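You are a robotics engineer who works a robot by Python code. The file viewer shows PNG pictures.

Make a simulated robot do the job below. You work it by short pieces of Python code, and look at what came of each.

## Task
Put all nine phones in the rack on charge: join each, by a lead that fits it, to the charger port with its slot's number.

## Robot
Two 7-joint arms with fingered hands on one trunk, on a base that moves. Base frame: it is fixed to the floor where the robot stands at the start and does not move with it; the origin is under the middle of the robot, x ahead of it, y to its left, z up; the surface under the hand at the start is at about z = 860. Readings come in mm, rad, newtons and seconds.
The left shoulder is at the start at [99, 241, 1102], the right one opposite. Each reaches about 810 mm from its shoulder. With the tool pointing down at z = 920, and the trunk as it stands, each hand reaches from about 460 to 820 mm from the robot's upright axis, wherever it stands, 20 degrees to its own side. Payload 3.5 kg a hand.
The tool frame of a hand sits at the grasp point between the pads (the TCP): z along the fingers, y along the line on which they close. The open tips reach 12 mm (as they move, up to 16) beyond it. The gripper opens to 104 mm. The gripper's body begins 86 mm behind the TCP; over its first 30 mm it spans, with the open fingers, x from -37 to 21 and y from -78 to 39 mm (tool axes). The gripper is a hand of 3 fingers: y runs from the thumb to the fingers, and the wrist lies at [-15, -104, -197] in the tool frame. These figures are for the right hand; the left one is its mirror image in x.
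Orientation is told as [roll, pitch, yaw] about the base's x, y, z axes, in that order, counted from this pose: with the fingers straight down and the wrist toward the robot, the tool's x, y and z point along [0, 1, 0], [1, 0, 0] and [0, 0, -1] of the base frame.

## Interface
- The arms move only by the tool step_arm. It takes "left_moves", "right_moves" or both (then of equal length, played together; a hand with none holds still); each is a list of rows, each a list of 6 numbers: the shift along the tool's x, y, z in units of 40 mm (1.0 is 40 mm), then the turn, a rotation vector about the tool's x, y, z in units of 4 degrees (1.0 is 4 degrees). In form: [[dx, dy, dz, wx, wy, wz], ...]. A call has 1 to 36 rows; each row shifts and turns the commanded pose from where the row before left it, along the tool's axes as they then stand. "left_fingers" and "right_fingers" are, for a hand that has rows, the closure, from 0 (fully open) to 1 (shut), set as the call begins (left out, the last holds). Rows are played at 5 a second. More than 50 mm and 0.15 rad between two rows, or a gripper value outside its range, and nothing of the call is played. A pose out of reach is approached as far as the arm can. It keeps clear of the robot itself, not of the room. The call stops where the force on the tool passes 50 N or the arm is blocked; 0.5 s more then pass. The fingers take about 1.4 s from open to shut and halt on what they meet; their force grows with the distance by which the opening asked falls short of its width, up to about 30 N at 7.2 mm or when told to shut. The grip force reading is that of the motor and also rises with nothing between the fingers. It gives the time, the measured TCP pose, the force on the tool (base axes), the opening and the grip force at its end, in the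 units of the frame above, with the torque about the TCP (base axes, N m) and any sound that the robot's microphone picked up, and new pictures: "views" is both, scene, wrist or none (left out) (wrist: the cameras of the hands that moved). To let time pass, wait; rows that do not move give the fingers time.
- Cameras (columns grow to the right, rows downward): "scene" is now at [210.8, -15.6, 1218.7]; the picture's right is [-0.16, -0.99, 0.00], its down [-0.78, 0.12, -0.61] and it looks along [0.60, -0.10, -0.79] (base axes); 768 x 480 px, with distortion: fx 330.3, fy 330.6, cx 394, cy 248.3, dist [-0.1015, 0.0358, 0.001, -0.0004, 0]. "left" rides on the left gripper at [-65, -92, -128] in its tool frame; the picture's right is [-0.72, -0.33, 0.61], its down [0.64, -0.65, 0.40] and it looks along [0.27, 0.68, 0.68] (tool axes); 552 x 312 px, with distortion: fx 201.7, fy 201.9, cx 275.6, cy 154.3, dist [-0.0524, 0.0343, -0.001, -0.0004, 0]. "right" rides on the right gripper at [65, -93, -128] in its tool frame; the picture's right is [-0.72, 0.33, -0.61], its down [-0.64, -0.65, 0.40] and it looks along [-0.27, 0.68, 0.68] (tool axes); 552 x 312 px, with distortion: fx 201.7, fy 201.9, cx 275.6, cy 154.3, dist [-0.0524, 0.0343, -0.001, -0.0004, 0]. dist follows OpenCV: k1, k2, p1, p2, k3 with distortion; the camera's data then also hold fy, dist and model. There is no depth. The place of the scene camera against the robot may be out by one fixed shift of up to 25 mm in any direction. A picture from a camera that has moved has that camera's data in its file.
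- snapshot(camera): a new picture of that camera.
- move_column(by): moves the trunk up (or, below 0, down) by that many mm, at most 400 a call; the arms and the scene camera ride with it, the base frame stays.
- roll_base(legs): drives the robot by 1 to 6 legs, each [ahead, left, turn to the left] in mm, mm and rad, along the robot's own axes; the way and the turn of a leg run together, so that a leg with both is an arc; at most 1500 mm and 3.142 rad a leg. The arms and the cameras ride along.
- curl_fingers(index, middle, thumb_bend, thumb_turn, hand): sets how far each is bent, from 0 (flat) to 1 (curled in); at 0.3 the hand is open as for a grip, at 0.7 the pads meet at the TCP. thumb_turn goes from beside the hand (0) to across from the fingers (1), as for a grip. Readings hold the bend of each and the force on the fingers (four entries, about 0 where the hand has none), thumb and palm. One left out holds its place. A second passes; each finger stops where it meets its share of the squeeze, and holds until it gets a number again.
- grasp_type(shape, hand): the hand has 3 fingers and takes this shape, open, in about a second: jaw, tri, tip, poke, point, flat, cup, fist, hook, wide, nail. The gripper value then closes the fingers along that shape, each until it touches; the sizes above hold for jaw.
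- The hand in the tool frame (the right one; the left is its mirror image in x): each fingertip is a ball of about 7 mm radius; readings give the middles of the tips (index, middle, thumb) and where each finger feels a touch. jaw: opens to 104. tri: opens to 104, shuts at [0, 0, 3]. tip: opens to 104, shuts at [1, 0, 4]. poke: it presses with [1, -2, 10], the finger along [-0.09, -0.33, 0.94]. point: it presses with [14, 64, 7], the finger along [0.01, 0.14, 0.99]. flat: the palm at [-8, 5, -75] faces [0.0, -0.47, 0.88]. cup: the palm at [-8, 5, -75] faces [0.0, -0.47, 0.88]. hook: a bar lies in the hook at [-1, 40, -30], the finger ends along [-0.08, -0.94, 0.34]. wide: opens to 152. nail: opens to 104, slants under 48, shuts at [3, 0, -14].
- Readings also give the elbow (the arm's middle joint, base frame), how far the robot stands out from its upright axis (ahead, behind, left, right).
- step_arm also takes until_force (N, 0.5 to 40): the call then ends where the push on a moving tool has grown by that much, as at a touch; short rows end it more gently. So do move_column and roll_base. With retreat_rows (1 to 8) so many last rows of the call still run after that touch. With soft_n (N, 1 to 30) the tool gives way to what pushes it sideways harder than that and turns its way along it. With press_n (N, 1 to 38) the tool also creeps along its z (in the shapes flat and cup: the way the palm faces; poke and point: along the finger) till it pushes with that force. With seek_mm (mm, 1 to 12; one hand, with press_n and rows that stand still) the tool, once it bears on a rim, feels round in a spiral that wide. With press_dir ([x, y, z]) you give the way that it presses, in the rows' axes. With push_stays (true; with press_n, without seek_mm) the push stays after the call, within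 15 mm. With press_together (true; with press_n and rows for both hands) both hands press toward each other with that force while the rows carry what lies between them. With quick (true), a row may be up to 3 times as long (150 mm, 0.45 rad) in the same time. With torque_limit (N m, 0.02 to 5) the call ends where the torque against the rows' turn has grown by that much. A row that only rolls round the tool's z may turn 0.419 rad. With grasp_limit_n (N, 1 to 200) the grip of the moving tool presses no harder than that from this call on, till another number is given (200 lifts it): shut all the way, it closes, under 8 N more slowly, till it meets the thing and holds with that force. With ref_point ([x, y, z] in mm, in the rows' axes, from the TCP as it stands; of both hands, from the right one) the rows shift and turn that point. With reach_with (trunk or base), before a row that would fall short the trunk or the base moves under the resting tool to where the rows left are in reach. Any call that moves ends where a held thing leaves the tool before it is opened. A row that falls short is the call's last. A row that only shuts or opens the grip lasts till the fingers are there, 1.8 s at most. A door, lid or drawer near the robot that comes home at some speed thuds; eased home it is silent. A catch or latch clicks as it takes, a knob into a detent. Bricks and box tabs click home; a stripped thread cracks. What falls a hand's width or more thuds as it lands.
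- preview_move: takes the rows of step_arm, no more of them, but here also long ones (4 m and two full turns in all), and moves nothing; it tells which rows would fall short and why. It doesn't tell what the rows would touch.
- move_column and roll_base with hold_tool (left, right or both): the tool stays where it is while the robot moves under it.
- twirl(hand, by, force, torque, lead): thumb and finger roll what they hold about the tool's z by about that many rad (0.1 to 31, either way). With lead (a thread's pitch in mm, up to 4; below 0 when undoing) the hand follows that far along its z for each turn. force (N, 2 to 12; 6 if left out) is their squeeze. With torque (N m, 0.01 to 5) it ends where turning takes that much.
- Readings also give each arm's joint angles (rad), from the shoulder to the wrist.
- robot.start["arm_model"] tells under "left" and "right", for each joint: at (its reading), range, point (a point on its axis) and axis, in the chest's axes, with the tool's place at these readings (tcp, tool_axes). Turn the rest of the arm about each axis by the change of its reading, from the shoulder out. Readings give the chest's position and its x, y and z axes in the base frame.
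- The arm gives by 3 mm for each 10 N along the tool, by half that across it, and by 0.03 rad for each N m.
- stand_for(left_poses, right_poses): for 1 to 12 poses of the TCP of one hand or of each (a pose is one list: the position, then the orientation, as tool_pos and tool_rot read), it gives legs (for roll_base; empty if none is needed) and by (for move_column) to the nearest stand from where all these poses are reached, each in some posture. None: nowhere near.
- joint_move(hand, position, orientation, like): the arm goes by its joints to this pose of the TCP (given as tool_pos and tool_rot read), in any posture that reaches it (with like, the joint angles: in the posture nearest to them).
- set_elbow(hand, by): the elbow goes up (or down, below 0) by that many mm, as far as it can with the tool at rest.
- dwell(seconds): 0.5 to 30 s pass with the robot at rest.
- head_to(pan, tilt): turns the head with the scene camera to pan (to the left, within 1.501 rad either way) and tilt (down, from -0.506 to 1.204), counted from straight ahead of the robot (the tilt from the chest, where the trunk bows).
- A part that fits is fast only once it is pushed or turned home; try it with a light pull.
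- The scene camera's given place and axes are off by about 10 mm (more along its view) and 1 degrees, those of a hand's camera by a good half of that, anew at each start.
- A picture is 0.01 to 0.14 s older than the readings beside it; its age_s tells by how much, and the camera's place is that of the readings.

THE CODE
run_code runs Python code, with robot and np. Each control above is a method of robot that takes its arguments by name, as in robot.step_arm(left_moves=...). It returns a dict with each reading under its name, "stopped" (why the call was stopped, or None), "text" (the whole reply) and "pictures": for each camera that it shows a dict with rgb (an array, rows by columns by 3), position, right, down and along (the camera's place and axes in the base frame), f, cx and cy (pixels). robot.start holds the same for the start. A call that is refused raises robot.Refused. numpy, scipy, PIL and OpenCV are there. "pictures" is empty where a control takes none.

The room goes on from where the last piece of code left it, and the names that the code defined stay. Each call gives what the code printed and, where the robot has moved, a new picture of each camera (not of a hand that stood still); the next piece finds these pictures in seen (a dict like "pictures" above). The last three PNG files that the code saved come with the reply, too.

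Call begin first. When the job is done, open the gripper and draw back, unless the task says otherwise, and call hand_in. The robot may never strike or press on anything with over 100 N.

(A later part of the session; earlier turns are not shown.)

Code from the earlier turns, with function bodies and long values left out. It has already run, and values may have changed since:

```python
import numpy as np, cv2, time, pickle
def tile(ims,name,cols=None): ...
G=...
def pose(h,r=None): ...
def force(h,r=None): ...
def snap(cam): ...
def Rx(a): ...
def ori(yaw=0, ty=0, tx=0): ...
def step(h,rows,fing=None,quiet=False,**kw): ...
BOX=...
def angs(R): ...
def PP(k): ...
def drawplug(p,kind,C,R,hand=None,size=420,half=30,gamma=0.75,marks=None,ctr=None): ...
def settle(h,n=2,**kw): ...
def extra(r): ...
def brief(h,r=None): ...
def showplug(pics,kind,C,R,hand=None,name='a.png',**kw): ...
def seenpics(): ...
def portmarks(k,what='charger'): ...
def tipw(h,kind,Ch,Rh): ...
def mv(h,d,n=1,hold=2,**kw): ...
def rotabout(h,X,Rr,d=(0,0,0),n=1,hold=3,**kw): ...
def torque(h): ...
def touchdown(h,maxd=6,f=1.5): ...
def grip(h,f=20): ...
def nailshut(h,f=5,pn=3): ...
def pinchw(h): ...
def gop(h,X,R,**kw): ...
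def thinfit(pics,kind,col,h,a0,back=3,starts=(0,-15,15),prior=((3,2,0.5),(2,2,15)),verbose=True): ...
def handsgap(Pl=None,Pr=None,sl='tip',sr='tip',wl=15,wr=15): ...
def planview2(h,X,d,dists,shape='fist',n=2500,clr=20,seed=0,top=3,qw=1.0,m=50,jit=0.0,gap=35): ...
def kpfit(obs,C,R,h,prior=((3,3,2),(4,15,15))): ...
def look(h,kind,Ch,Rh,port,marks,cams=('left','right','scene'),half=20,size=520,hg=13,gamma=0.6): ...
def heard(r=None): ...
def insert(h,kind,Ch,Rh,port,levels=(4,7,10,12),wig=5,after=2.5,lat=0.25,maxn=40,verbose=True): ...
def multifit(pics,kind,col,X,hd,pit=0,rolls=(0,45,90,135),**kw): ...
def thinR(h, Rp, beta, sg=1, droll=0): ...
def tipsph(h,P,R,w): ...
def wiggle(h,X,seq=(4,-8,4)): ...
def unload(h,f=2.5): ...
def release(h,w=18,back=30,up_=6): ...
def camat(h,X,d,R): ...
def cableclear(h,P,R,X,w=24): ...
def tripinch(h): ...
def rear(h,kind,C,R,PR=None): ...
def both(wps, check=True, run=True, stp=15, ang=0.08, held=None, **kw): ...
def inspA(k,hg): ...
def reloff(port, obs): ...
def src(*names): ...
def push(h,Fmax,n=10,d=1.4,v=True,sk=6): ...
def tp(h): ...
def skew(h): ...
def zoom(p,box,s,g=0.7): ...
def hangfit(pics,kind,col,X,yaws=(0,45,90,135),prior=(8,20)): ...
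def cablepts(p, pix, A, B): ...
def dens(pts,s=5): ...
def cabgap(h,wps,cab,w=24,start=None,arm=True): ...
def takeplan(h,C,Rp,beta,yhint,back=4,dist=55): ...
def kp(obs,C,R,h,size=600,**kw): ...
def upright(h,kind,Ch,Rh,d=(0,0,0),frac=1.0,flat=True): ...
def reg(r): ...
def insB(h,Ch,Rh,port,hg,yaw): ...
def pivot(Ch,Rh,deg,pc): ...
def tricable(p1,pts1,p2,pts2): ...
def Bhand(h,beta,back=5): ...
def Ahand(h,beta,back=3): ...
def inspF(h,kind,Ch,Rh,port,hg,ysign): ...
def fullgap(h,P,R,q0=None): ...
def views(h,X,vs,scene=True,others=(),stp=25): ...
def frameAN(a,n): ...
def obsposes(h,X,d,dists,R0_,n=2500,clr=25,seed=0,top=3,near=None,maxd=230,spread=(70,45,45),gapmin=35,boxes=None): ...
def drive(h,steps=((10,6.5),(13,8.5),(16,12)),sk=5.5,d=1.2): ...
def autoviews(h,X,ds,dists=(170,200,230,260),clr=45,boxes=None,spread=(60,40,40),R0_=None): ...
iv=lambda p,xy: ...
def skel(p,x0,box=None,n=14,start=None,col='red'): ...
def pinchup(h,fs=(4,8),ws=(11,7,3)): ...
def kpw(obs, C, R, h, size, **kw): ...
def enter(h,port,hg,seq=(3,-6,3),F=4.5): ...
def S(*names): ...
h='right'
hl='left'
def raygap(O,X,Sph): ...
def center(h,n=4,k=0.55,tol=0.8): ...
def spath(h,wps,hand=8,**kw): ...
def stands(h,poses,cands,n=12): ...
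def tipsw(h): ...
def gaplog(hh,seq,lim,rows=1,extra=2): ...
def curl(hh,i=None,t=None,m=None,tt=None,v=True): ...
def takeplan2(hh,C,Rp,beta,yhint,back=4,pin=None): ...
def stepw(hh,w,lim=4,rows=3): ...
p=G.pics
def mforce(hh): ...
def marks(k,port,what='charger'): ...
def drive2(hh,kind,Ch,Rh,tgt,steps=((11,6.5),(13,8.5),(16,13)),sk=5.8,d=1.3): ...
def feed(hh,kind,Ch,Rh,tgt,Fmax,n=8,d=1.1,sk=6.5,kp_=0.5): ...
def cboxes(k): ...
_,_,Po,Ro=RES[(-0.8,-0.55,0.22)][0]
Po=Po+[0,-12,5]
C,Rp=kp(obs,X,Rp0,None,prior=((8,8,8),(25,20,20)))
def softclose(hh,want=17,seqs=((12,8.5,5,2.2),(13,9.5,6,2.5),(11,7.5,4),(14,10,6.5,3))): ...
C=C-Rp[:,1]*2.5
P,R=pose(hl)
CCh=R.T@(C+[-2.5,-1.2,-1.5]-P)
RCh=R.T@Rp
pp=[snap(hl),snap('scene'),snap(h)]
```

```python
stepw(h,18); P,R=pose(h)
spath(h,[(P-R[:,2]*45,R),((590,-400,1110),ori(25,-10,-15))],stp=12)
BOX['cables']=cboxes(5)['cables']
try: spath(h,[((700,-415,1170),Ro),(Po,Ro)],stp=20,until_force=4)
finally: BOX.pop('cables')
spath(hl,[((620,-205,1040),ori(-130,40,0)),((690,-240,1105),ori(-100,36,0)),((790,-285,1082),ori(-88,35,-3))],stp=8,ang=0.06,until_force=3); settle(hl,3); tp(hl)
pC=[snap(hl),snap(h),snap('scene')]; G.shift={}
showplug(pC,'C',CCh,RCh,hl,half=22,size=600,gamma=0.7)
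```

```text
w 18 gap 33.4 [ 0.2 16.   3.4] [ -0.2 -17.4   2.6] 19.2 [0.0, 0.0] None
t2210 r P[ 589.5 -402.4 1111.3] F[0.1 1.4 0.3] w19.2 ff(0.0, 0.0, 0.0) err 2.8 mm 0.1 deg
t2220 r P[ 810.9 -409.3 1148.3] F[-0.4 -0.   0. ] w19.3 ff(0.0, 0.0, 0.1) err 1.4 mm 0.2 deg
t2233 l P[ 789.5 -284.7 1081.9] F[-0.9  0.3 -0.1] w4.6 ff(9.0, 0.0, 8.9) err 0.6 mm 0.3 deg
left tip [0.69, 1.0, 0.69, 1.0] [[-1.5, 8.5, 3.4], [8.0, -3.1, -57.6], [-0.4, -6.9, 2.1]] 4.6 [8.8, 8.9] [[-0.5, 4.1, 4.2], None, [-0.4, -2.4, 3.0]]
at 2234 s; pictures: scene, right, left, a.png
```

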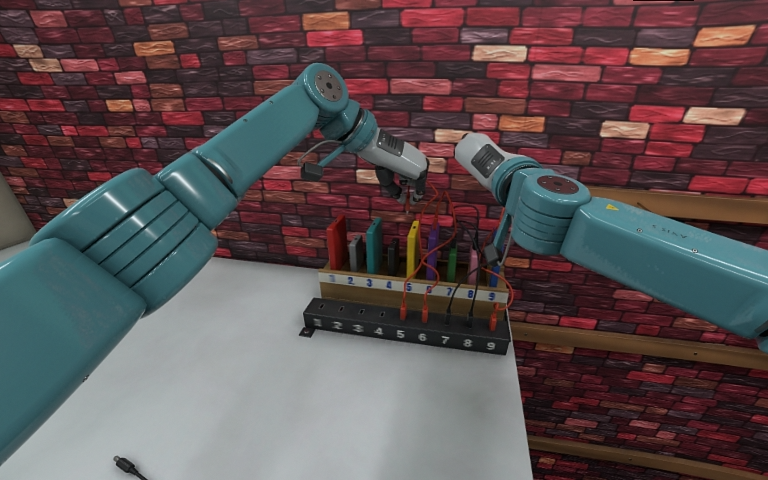

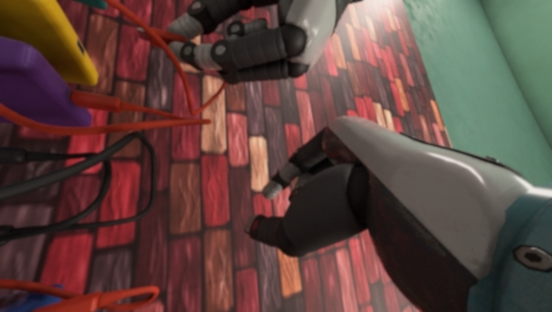

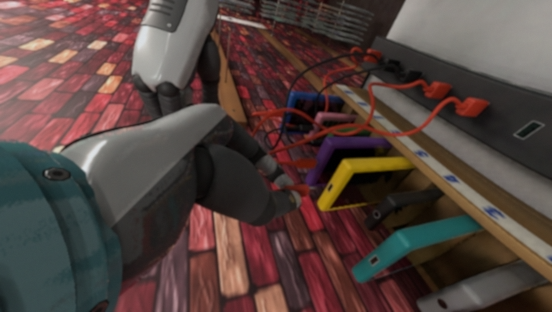

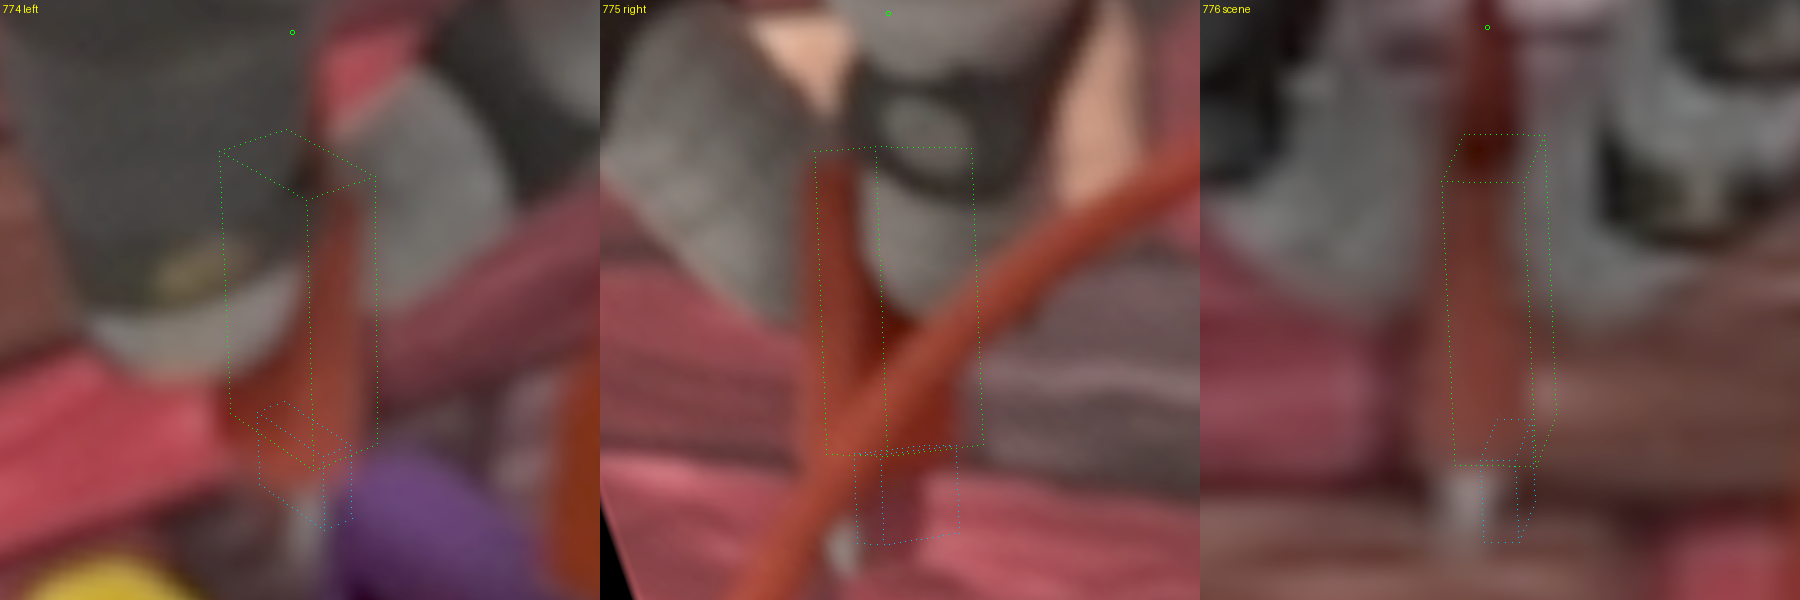

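```python
obs=[(p[774],(305,555),(17.5,-4.2,0)),(p[774],(352,480),(11,-5.25,-3)),(p[774],(212,425),(11,5.25,3)),(p[774],(358,230),(-7,-5.25,-3)),
(p[775],(243,575),(17.5,-4.2,0)),(p[775],(208,165),(-11,-5.25,3)),(p[775],(197,472),(11,-5.25,3)),(p[775],(357,470),(11,5.25,-3)),
(p[776],(265,550),(17.5,-4.2,0)),(p[776],(268,478),(11,-5.25,0)),(p[776],(285,90),(-16,0,0))]
C1,R1=kpw(obs,CCh,RCh,hl,600,prior=((3,3,3),(6,20,20))); assert np.linalg.norm(C1-CCh)<5
CCh,RCh=C1,R1; port=PP(5)+[0,0.3,-1.3]
P,R=inspF(hl,'C',CCh,RCh,port,5,-1); print(P,angs(R))
spath(hl,[(P+[0,0,5],R)],stp=5,ang=0.05,until_force=2.5); settle(hl,2); mv(hl,P-pose(hl)[0],n=2,hold=3); tp(hl)
pp=look(hl,'C',CCh,RCh,port,marks(5,port,'phone'),size=600,hg=10,half=20)
```

```text
kp change [ 1.   0.1  1.5  2.9 -3.6  1.6] rms 0.37 C [-4.3 -0.1  7.6] a [-0.583, -0.061, 0.81]
world axes [[-0.013, 0.023, -1.0], [-0.999, 0.049, 0.015], [0.05, 0.999, 0.022]]
[ 803.85 -295.34 1053.91] [-84.41  35.64  -4.3 ]
t2236 l P[ 804.3 -295.3 1059.7] F[-0.6 -0.8  0.1] w4.6 ff(8.8, 0.1, 9.0) err 0.9 mm 0.4 deg
left tip [0.69, 1.0, 0.69, 1.0] [[-1.5, 8.5, 3.4], [8.0, -3.1, -57.6], [-0.4, -6.9, 2.1]] 4.6 [8.9, 8.9] [[-0.7, 3.8, 4.4], None, [-1.1, -3.6, 2.2]]
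ids [777, 778, 779] tip-port [ 0.04 -0.54  3.9 ]
at 2237 s; pictures: scene, left, a.png
```

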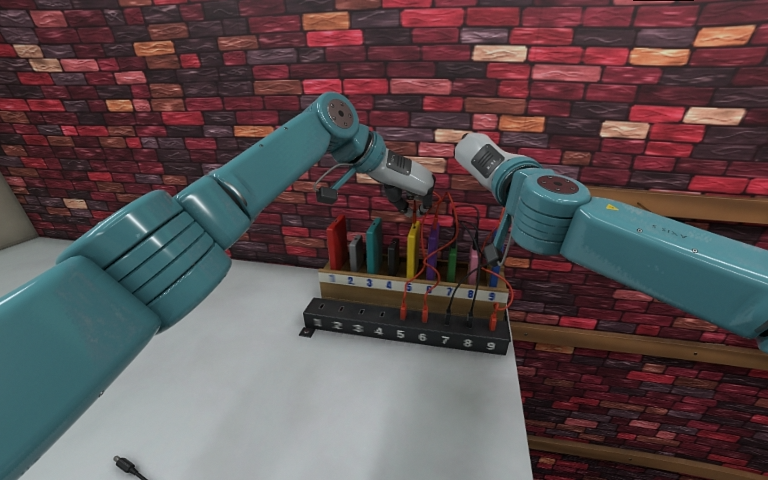

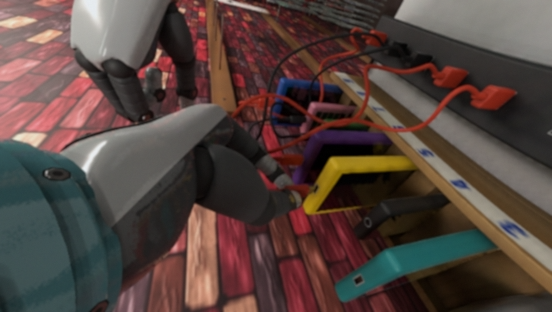

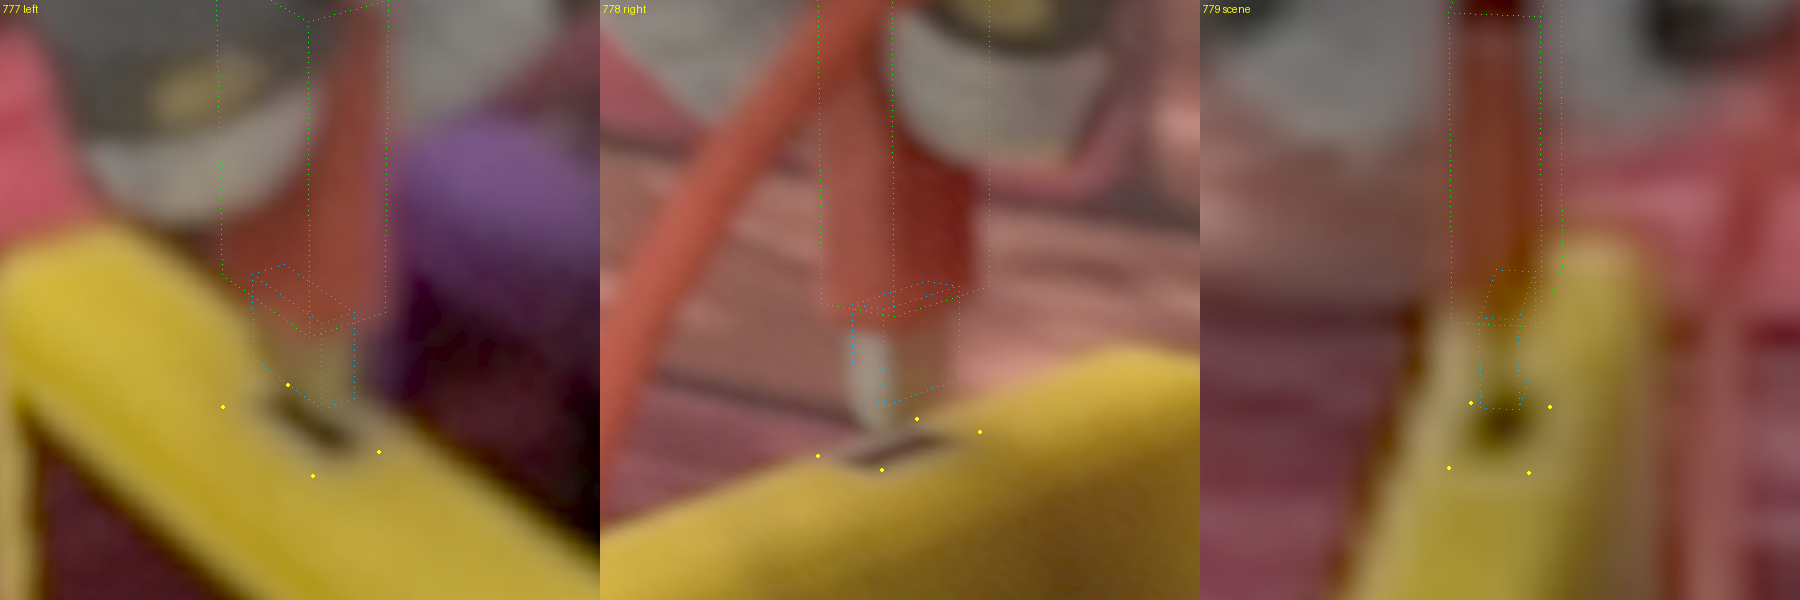

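```python
tg=tipw(hl,'C',CCh,RCh)+[-0.4,0.1,0]; tg[2]=port[2]
ok=feed(hl,'C',CCh,RCh,tg,4.5,n=10,d=1.1,sk=5)
pp=look(hl,'C',CCh,RCh,port,marks(5,port,'phone'),size=600,hg=10,half=20); tp(hl)
```

```text
(-0.2,0.6,2.9) F(0.0,-0.1,0.1) sk-1.1 | (-1.4,-0.3,2.6) F(0.1,-0.3,1.0) sk-1.1 | (0.6,-1.2,0.4) F(-0.2,0.1,2.3) sk-1.1 | (1.0,-1.2,0.1) F(-0.5,0.2,3.6) sk-1.1 | (-0.2,0.1,0.5) F(-0.6,-0.3,4.7) sk-0.4 grip [9.7, 9.6] 
ids [780, 781, 782] tip-port [-0.52 -0.39  0.5 ]
left tip [0.69, 1.0, 0.69, 1.0] [[-0.8, 9.0, 4.4], [8.0, -3.1, -57.6], [-0.4, -6.9, 2.1]] 4.8 [9.7, 9.6] [[-0.7, 4.4, 3.5], None, [-0.4, -3.2, 2.7]]
at 2242 s; pictures: scene, left, a.png
```

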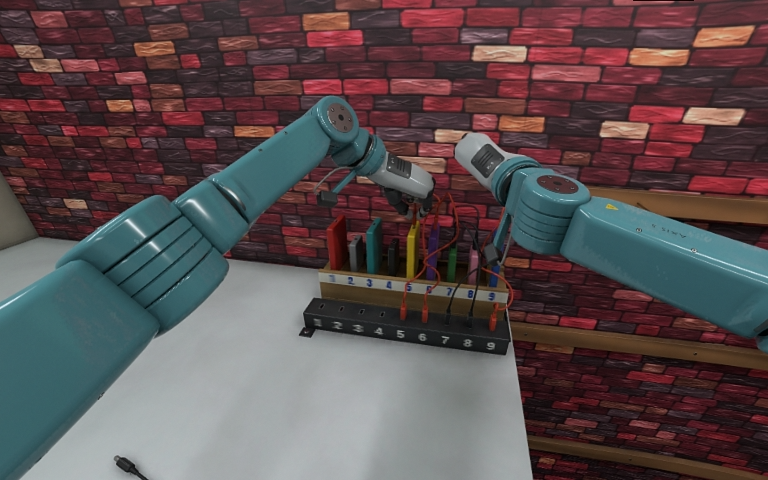

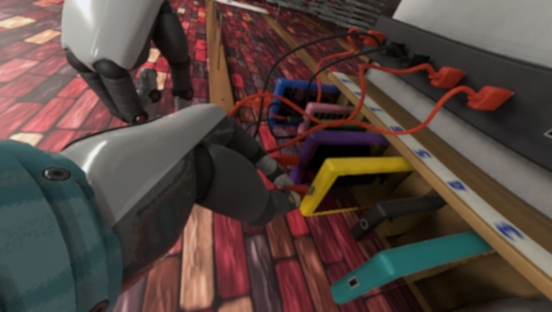

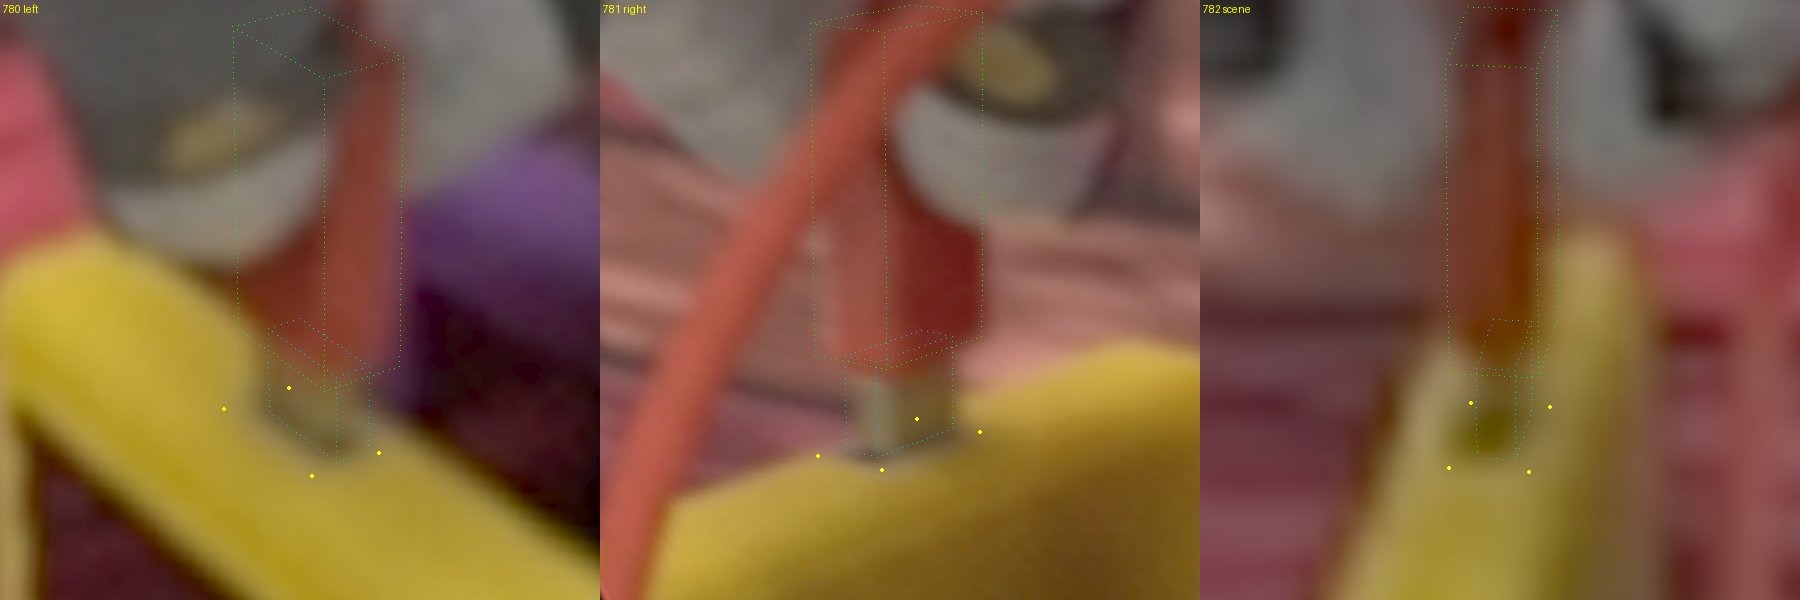

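```python
X=tipw(hl,'C',CCh,RCh)
ok=wiggle(hl,X,seq=(3,-6,3))
ok=ok or drive2(hl,'C',CCh,RCh,tg+[0,0.3,0],steps=((12,9.0),),sk=4.5,d=1.2)
pp=look(hl,'C',CCh,RCh,port,marks(5,port,'phone'),size=600,hg=10,half=20); tp(hl)
```

```text
w+3 z1049.4 F(-1.1,-1.0,4.9) | w-6 z1049.2 F(0.2,0.2,4.7) | w+3 z1049.3 F(-0.3,-0.6,3.9)
(0.1,0.0,-0.0) F(-0.7,-0.1,4.5) sk-2.7 | (-0.3,0.4,-0.8) F(-0.4,0.1,5.1) sk-2.7 | (-0.2,0.5,-1.0) F(-1.0,-0.3,6.4) sk-2.7 | (-1.1,-0.2,-2.4) F(-1.0,-0.1,8.1) sk-3.1 | (-1.1,-1.0,-3.9) F(-0.9,-0.9,8.5) sk-4.1 | (-0.7,-0.5,-4.1) F(-1.4,-1.1,9.1) sk-4.1 grip [11.8, 12.2] 
ids [783, 784, 785] tip-port [-1.06 -0.67 -4.1 ]
left tip [0.68, 1.0, 0.69, 1.0] [[-1.1, 9.5, 4.3], [8.0, -3.1, -57.6], [3.0, -7.4, 1.8]] 4.7 [11.8, 12.2] [[0.0, 4.6, 2.2], None, [1.7, -1.3, 2.9]]
at 2251 s; pictures: scene, left, a.png
```

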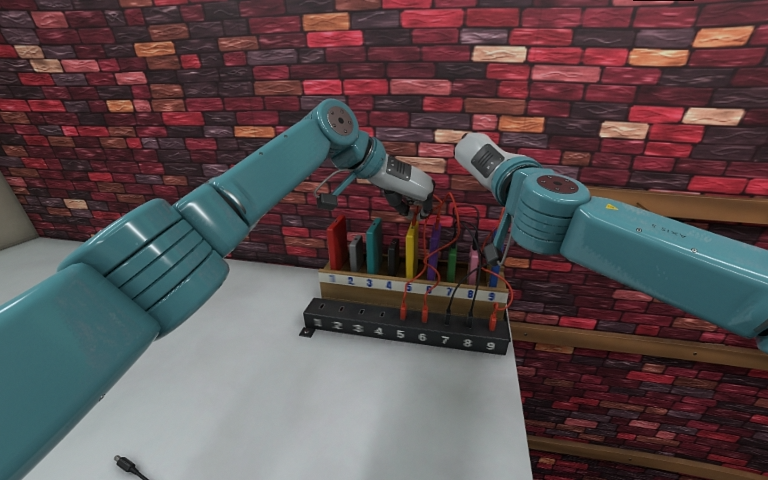

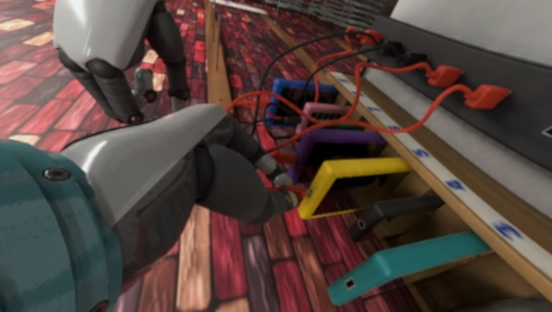

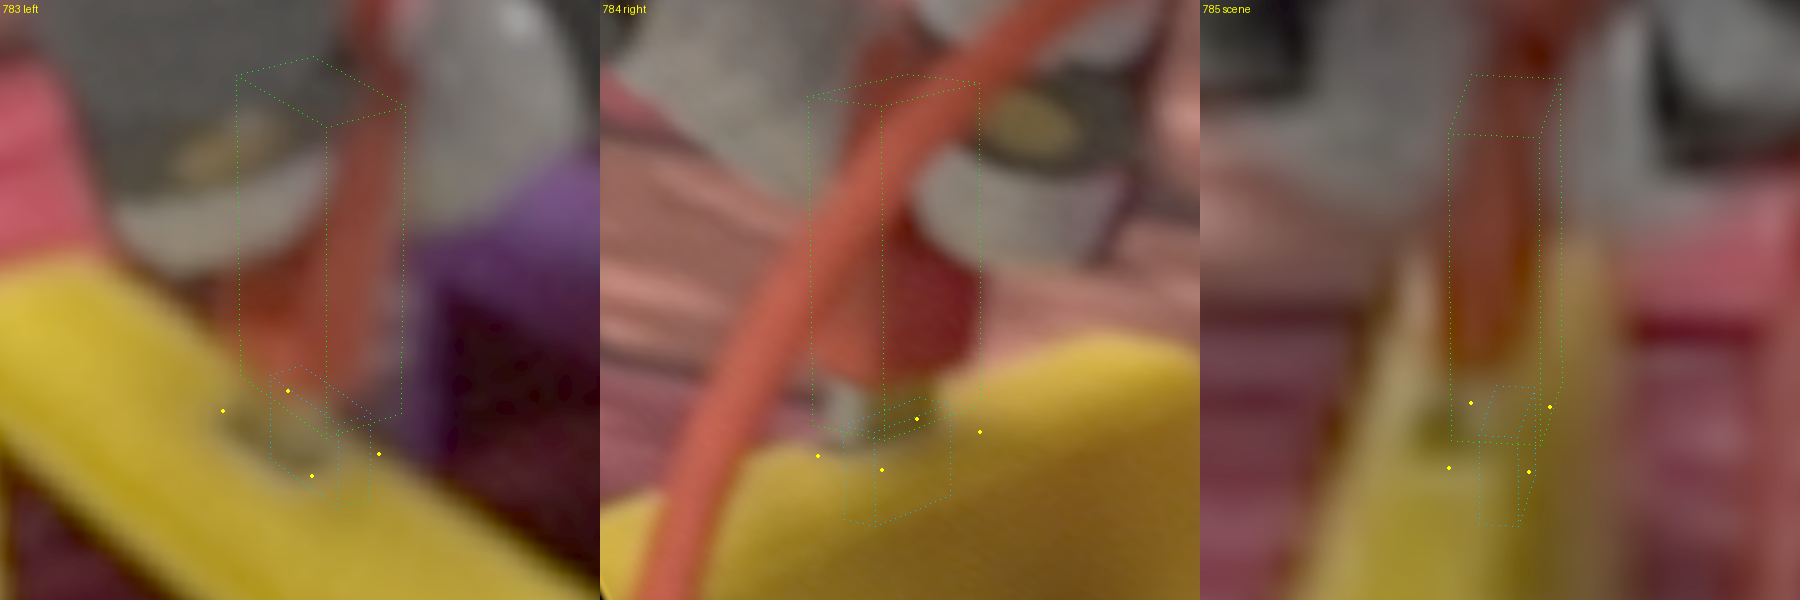

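```python
X=port+[0,0.5,6]
for i in range(3):
    rotabout(hl,X,Rx(-3.7),n=2); ok=bool(heard()); print(brief(hl),'sk %.1f'%skew(hl),heard())
    if ok: break
pp=look(hl,'C',CCh,RCh,port,marks(5,port,'phone'),size=600,hg=10,half=20); tp(hl)
```

```text
t2252 l P[ 803.4 -294.9 1046.3] F[-1.4 -1.3  8.1] w4.7 ff(11.7, 0.1, 11.9) sk -3.9 []
t2253 l P[ 804.  -292.6 1045.4] F[-1.6  0.9  6.9] w4.7 ff(11.8, 0.0, 12.0) sk -3.9 []
t2254 l P[ 804.3 -292.3 1045.3] F[-0.9 -0.4  6.5] w4.7 ff(12.1, 0.1, 11.7) sk -3.9 []
ids [786, 787, 788] tip-port [ 0.6  -2.13 -3.01]
left tip [0.68, 1.0, 0.69, 1.0] [[-1.1, 9.5, 4.3], [8.0, -3.1, -57.6], [2.8, -6.3, 2.3]] 4.7 [12.1, 11.7] [[0.0, 5.6, 2.3], None, [1.5, -0.4, 2.6]]
at 2254 s; pictures: scene, left, a.png
```

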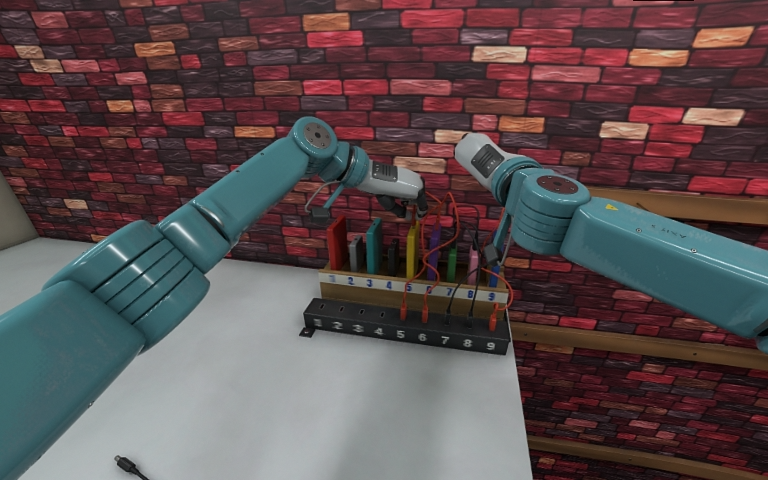

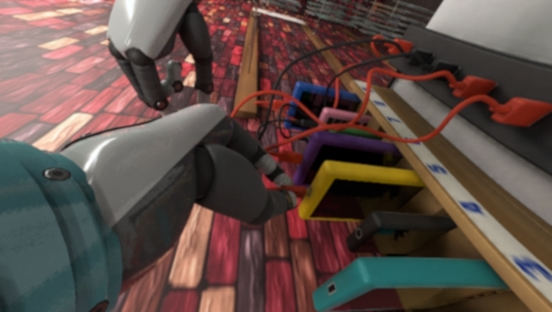

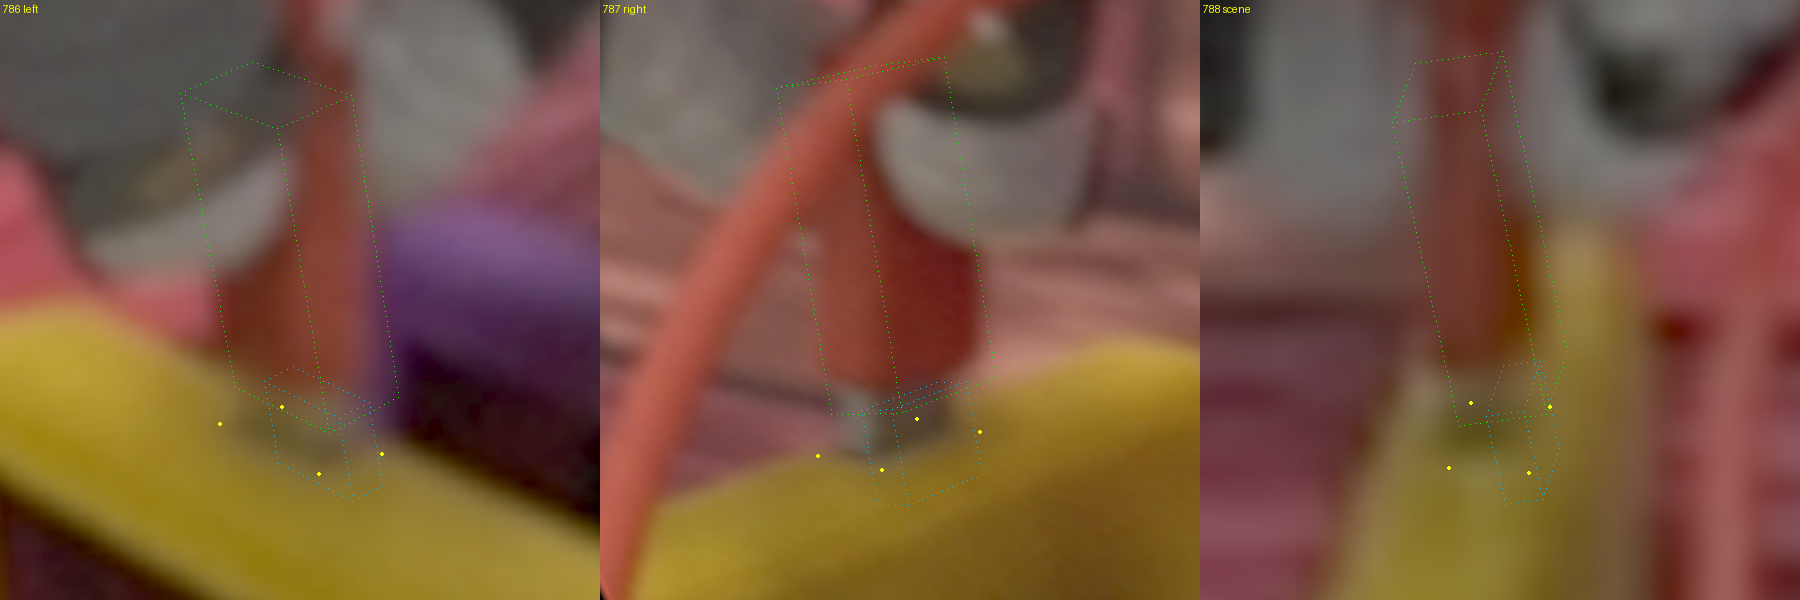

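```python
tg=tipw(hl,'C',CCh,RCh); tg[2]=port[2]
ok=feed(hl,'C',CCh,RCh,tg,13,n=9,d=1.3,sk=6.0)
pp=look(hl,'C',CCh,RCh,port,marks(5,port,'phone'),size=600,hg=10,half=20); tp(hl)
```

```text
(-1.1,-0.7,-2.5) F(-1.7,-0.3,8.0) sk-4.6 | (-0.2,-1.0,-4.6) F(-1.5,-0.5,9.2) sk-4.6 | (-1.6,-0.2,-5.3) F(-0.9,-0.5,10.4) sk-4.6 | (0.6,0.6,-12.3) F(-0.5,-0.5,3.5) sk-4.2 | (0.6,0.5,-12.5) F(0.3,-0.3,2.8) sk-4.2 | (-0.1,1.3,-13.9) F(0.4,-0.1,4.4) sk-4.2 | (-0.3,1.0,-14.2) F(0.9,-0.2,6.0) sk-4.2 | (-0.0,0.2,-14.7) F(0.8,-0.5,6.8) sk-4.2 | (-1.7,-0.7,-15.8) F(1.5,-0.7,7.8) sk-5.5 grip [9.2, 8.9] 
ids [789, 790, 791] tip-port [ -1.09  -2.8  -15.81]
left tip [0.7, 1.0, 0.72, 1.0] [[-1.7, 5.7, 3.5], [8.0, -3.1, -57.6], [3.8, -3.2, 1.1]] 4.3 [9.2, 8.9] [[-1.7, 4.6, 3.3], None, [3.5, -1.4, 0.5]]
at 2262 s; pictures: scene, left, a.png
```

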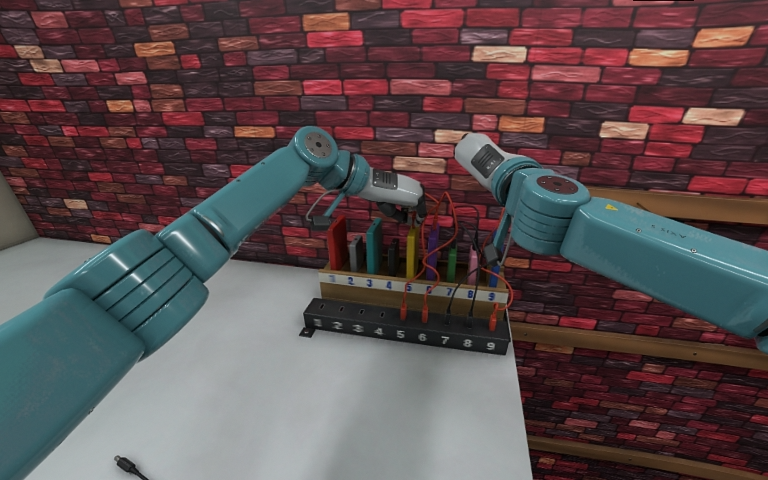

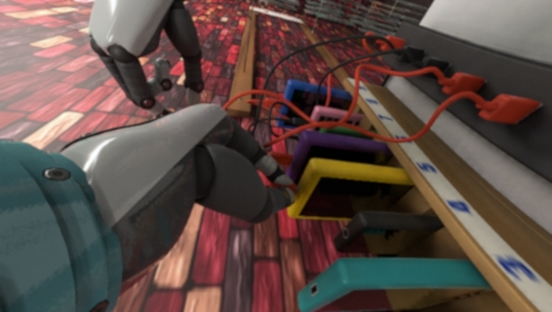

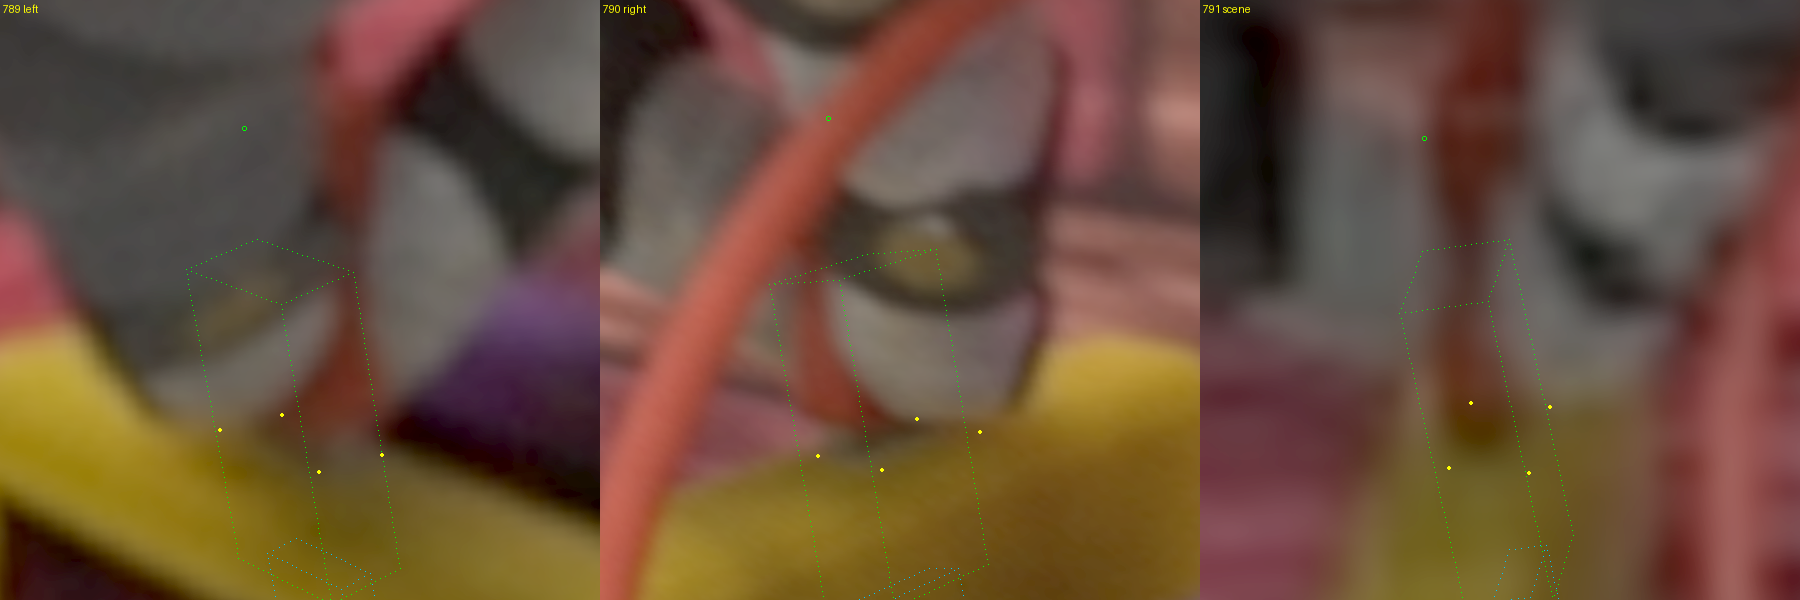

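```python
unload(hl,f=1.5); stepw(hl,14); print(heard())
mv(hl,(0,0,7),n=2,hold=4); print(brief(hl),heard())
pp=[snap(hl),snap(h),snap('scene')]; G.shift={}
RC0=np.c_[[0,0,-1.],[-1,0,0],[0,1,0]]; Cw=port+[0,1.2,11+1.5]
tile([drawplug(q,'C',Cw,RC0,None,half=22,size=600,gamma=0.6,marks=tipsw(hl)[[0,2]]) for q in pp],'a.png',3); print(tipsw(hl)[[0,2]]-Cw)
```

```text
unloaded [-0.15 -0.56  1.3 ]
w 14 gap 29.6 [-0.9 13.6  4. ] [  0.1 -16.    2.6] 14.7 [0.0, 0.0] None
[]
t2267 l P[ 804.4 -291.6 1040.6] F[ 0.   0.2 -0.2] w14.7 ff(0.2, 0.1, 0.0) []
[[  1.91 -11.12   5.2 ]
 [  0.44  17.9   -0.66]]
at 2267 s; pictures: scene, left, a.png
```

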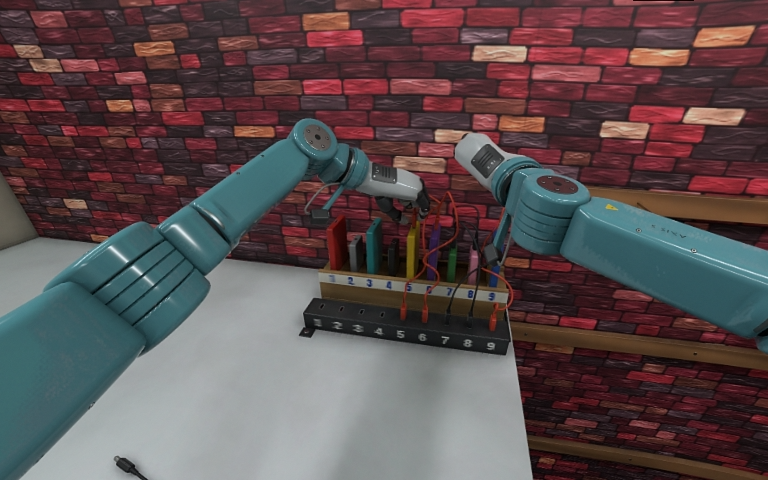

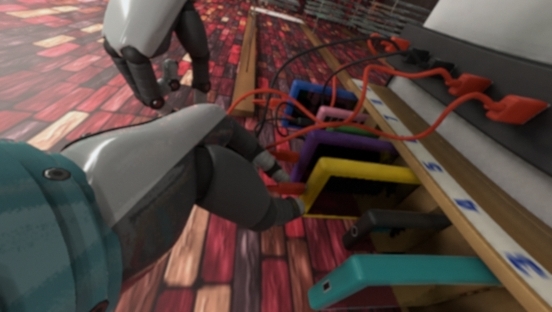

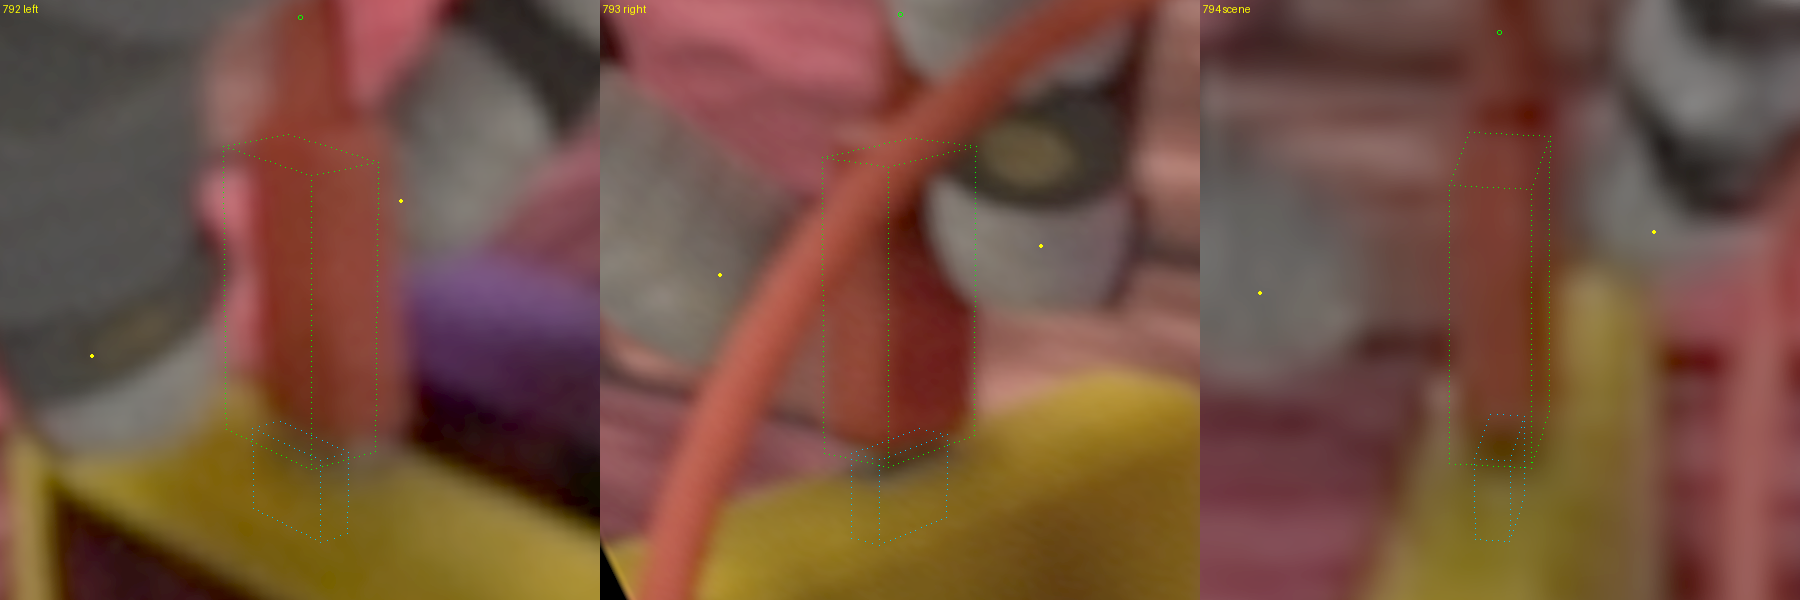

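```python
Cw=Cw+[-1,-1.2,1.5]; mid=tipsw(hl)[[0,2]].mean(0)
rotabout(hl,mid,Rx(4),d=Cw+[0,0,4.5]-mid,n=3); mid=tipsw(hl)[[0,2]].mean(0); print(mid-Cw)
e=Cw+[0,0,4.5]-mid
if np.linalg.norm(e)>1.2: mv(hl,0.7*e,hold=3); print(tipsw(hl)[[0,2]].mean(0)-Cw)
print(softclose(hl,seqs=((9,5.5,2.2),(12,8.5,5,2.2),(13,9.5,6,2.5))),heard())
pp=[snap(hl),snap(h),snap('scene')]
tile([drawplug(q,'C',Cw,RC0,None,half=22,size=600,gamma=0.6,marks=tipsw(hl)[[0,2]]) for q in pp],'a.png',3); print(tipsw(hl)[[0,2]]-Cw,force(hl))
```

```text
[-0.3  -0.13  3.9 ]
w 9 gap 19.5 [-1.5 10.7  3.6] [ 0.1 -8.8  1.7] 11.5 [0.9, 1.2] [[0.5, 4.9, 2.8], None, [-2.2, -3.4, 2.9]]
True []
[[ -0.43 -12.02   5.05]
 [ -1.2    7.59   3.86]] [ 0.3  0.4 -0.9]
at 2270 s; pictures: scene, left, a.png
```

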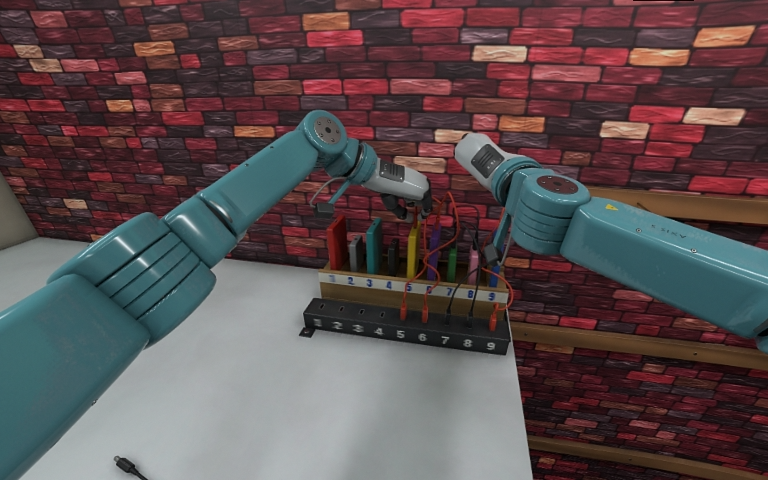

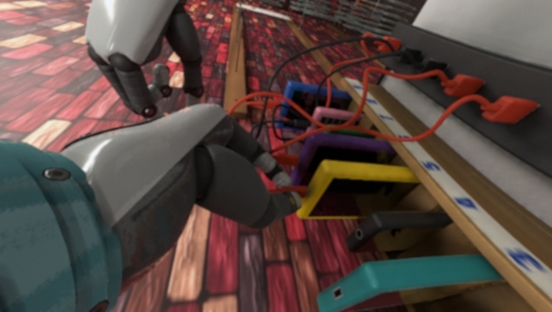

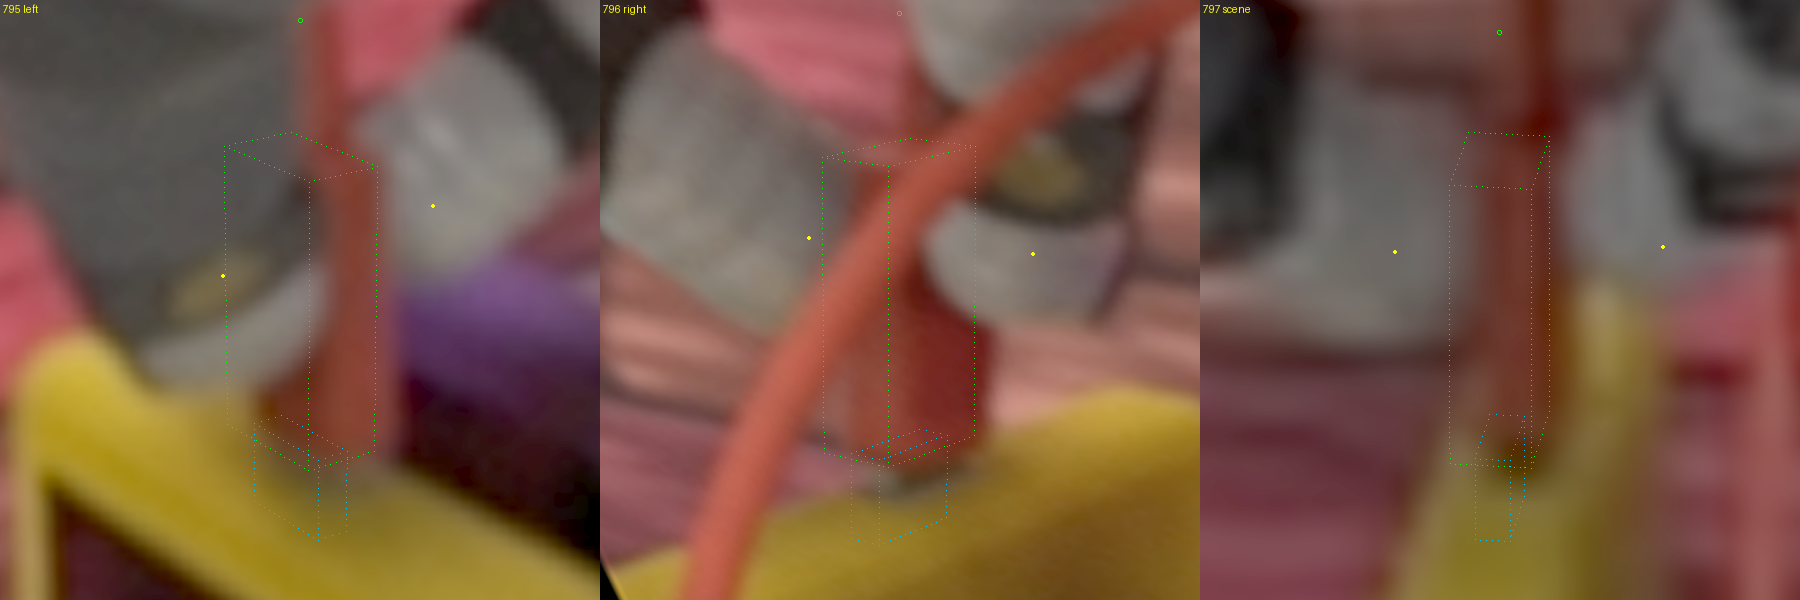

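```python
for w,lim in ((4.5,4),(0,4),(0,7),(0,10),(0,12)):
    g=stepw(hl,w,lim)
    if g<14 or abs(skew(hl))>3.2: print('halt'); break
P,R=pose(hl); CCh=R.T@(Cw+[0,-2,0]-P); RCh=R.T@RC0; tg=tipw(hl,'C',CCh,RCh)+[0,1.5,0]
def feed(hh,kind,Ch,Rh,tgt,Fmax,n=8,d=1.1,sk=6.5,kp_=0.5):
    log=[]; hd=None; F0=mforce(hh)[2]
    for i in range(n):
        e=(tgt-tipw(hh,kind,Ch,Rh))[:2]; lat=np.clip(kp_*np.sign(e)*np.maximum(np.abs(e)-0.4,0),-1,1)
        mv(hh,(lat[0],lat[1],-d),hold=3); F=mforce(hh); hd=heard(); t=tipw(hh,kind,Ch,Rh)-tgt
        log.append(f"({t[0]:.1f},{t[1]:.1f},{t[2]:.1f}) F({F[0]:.1f},{F[1]:.1f},{F[2]:.1f}) sk{skew(hh):.1f}"+(str(hd) if hd else ''))
        if hd or F[2]>Fmax or abs(skew(hh))>sk or G.r['stopped'] or F[2]<F0-3.5: break
        F0=F[2]
    print(' | '.join(log),'grip',G.r[hh+'_finger forces'][0::4],G.r['stopped'] or ''); return bool(hd)
ok=drive2(hl,'C',CCh,RCh,tg,steps=((12,7),(14,13)),sk=6,d=1.5)
pp=[snap(hl),snap(h),snap('scene')]
tile([drawplug(q,'C',Cw,RC0,None,half=22,size=600,gamma=0.6,marks=tipsw(hl)[[0,2]]) for q in pp],'a.png',3); tp(hl)
```

```text
w 4.5 gap 19.5 [-1.5 10.7  3.6] [ 0.1 -8.8  1.7] 11.5 [1.0, 1.2] [[-0.1, 5.0, 2.4], None, [-2.3, -3.3, 3.0]]
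w 0 gap 19.5 [-1.5 10.7  3.6] [ 0.1 -8.8  1.7] 11.5 [1.0, 1.3] [[0.4, 4.3, 2.4], None, [-2.2, -2.8, 2.8]]
w 0 gap 17.2 [-0.8  9.9  3.1] [ 0.3 -7.3  2.2] 10.5 [3.5, 3.7] [[-0.2, 5.5, 2.9], None, [-2.7, -4.1, 1.9]]
w 0 gap 16.9 [-2.8  9.6  3.4] [ 0.3 -7.3  2.2] 8.7 [7.5, 8.2] [[-1.5, 4.7, 3.1], None, [-0.7, -1.9, 2.6]]
w 0 gap 16.2 [-1.7  8.9  3.4] [-0.1 -7.3  2.5] 7.9 [9.7, 9.9] [[-0.4, 4.7, 2.8], None, [-1.0, -1.5, 3.2]]
(-0.1,-1.6,-0.3) F(0.2,0.5,1.5) sk-1.6 | (0.1,-0.9,0.0) F(0.0,0.2,3.8) sk-3.1 | (-0.1,-0.9,-0.9) F(0.3,0.2,4.7) sk-3.1 | (0.1,-1.0,-2.2) F(-0.6,0.4,6.0) sk-2.3 | (-0.2,-1.0,-3.0) F(-0.4,0.3,6.9) sk-2.6 | (0.9,-1.0,-2.8) F(-0.9,0.4,8.2) sk-2.6 grip [10.4, 11.1] 
(0.9,-0.5,-4.2) F(-1.0,0.4,8.9) sk-6.6 grip [11.4, 12.7] 
left tip [0.67, 1.0, 0.68, 1.0] [[-2.6, 10.8, 4.8], [9.2, -1.7, -57.9], [4.0, -4.6, 0.9]] 7.1 [11.4, 12.7] [[-2.0, 6.5, 3.5], None, [0.7, -0.5, 2.7]]
at 2282 s; pictures: scene, left, a.png
```

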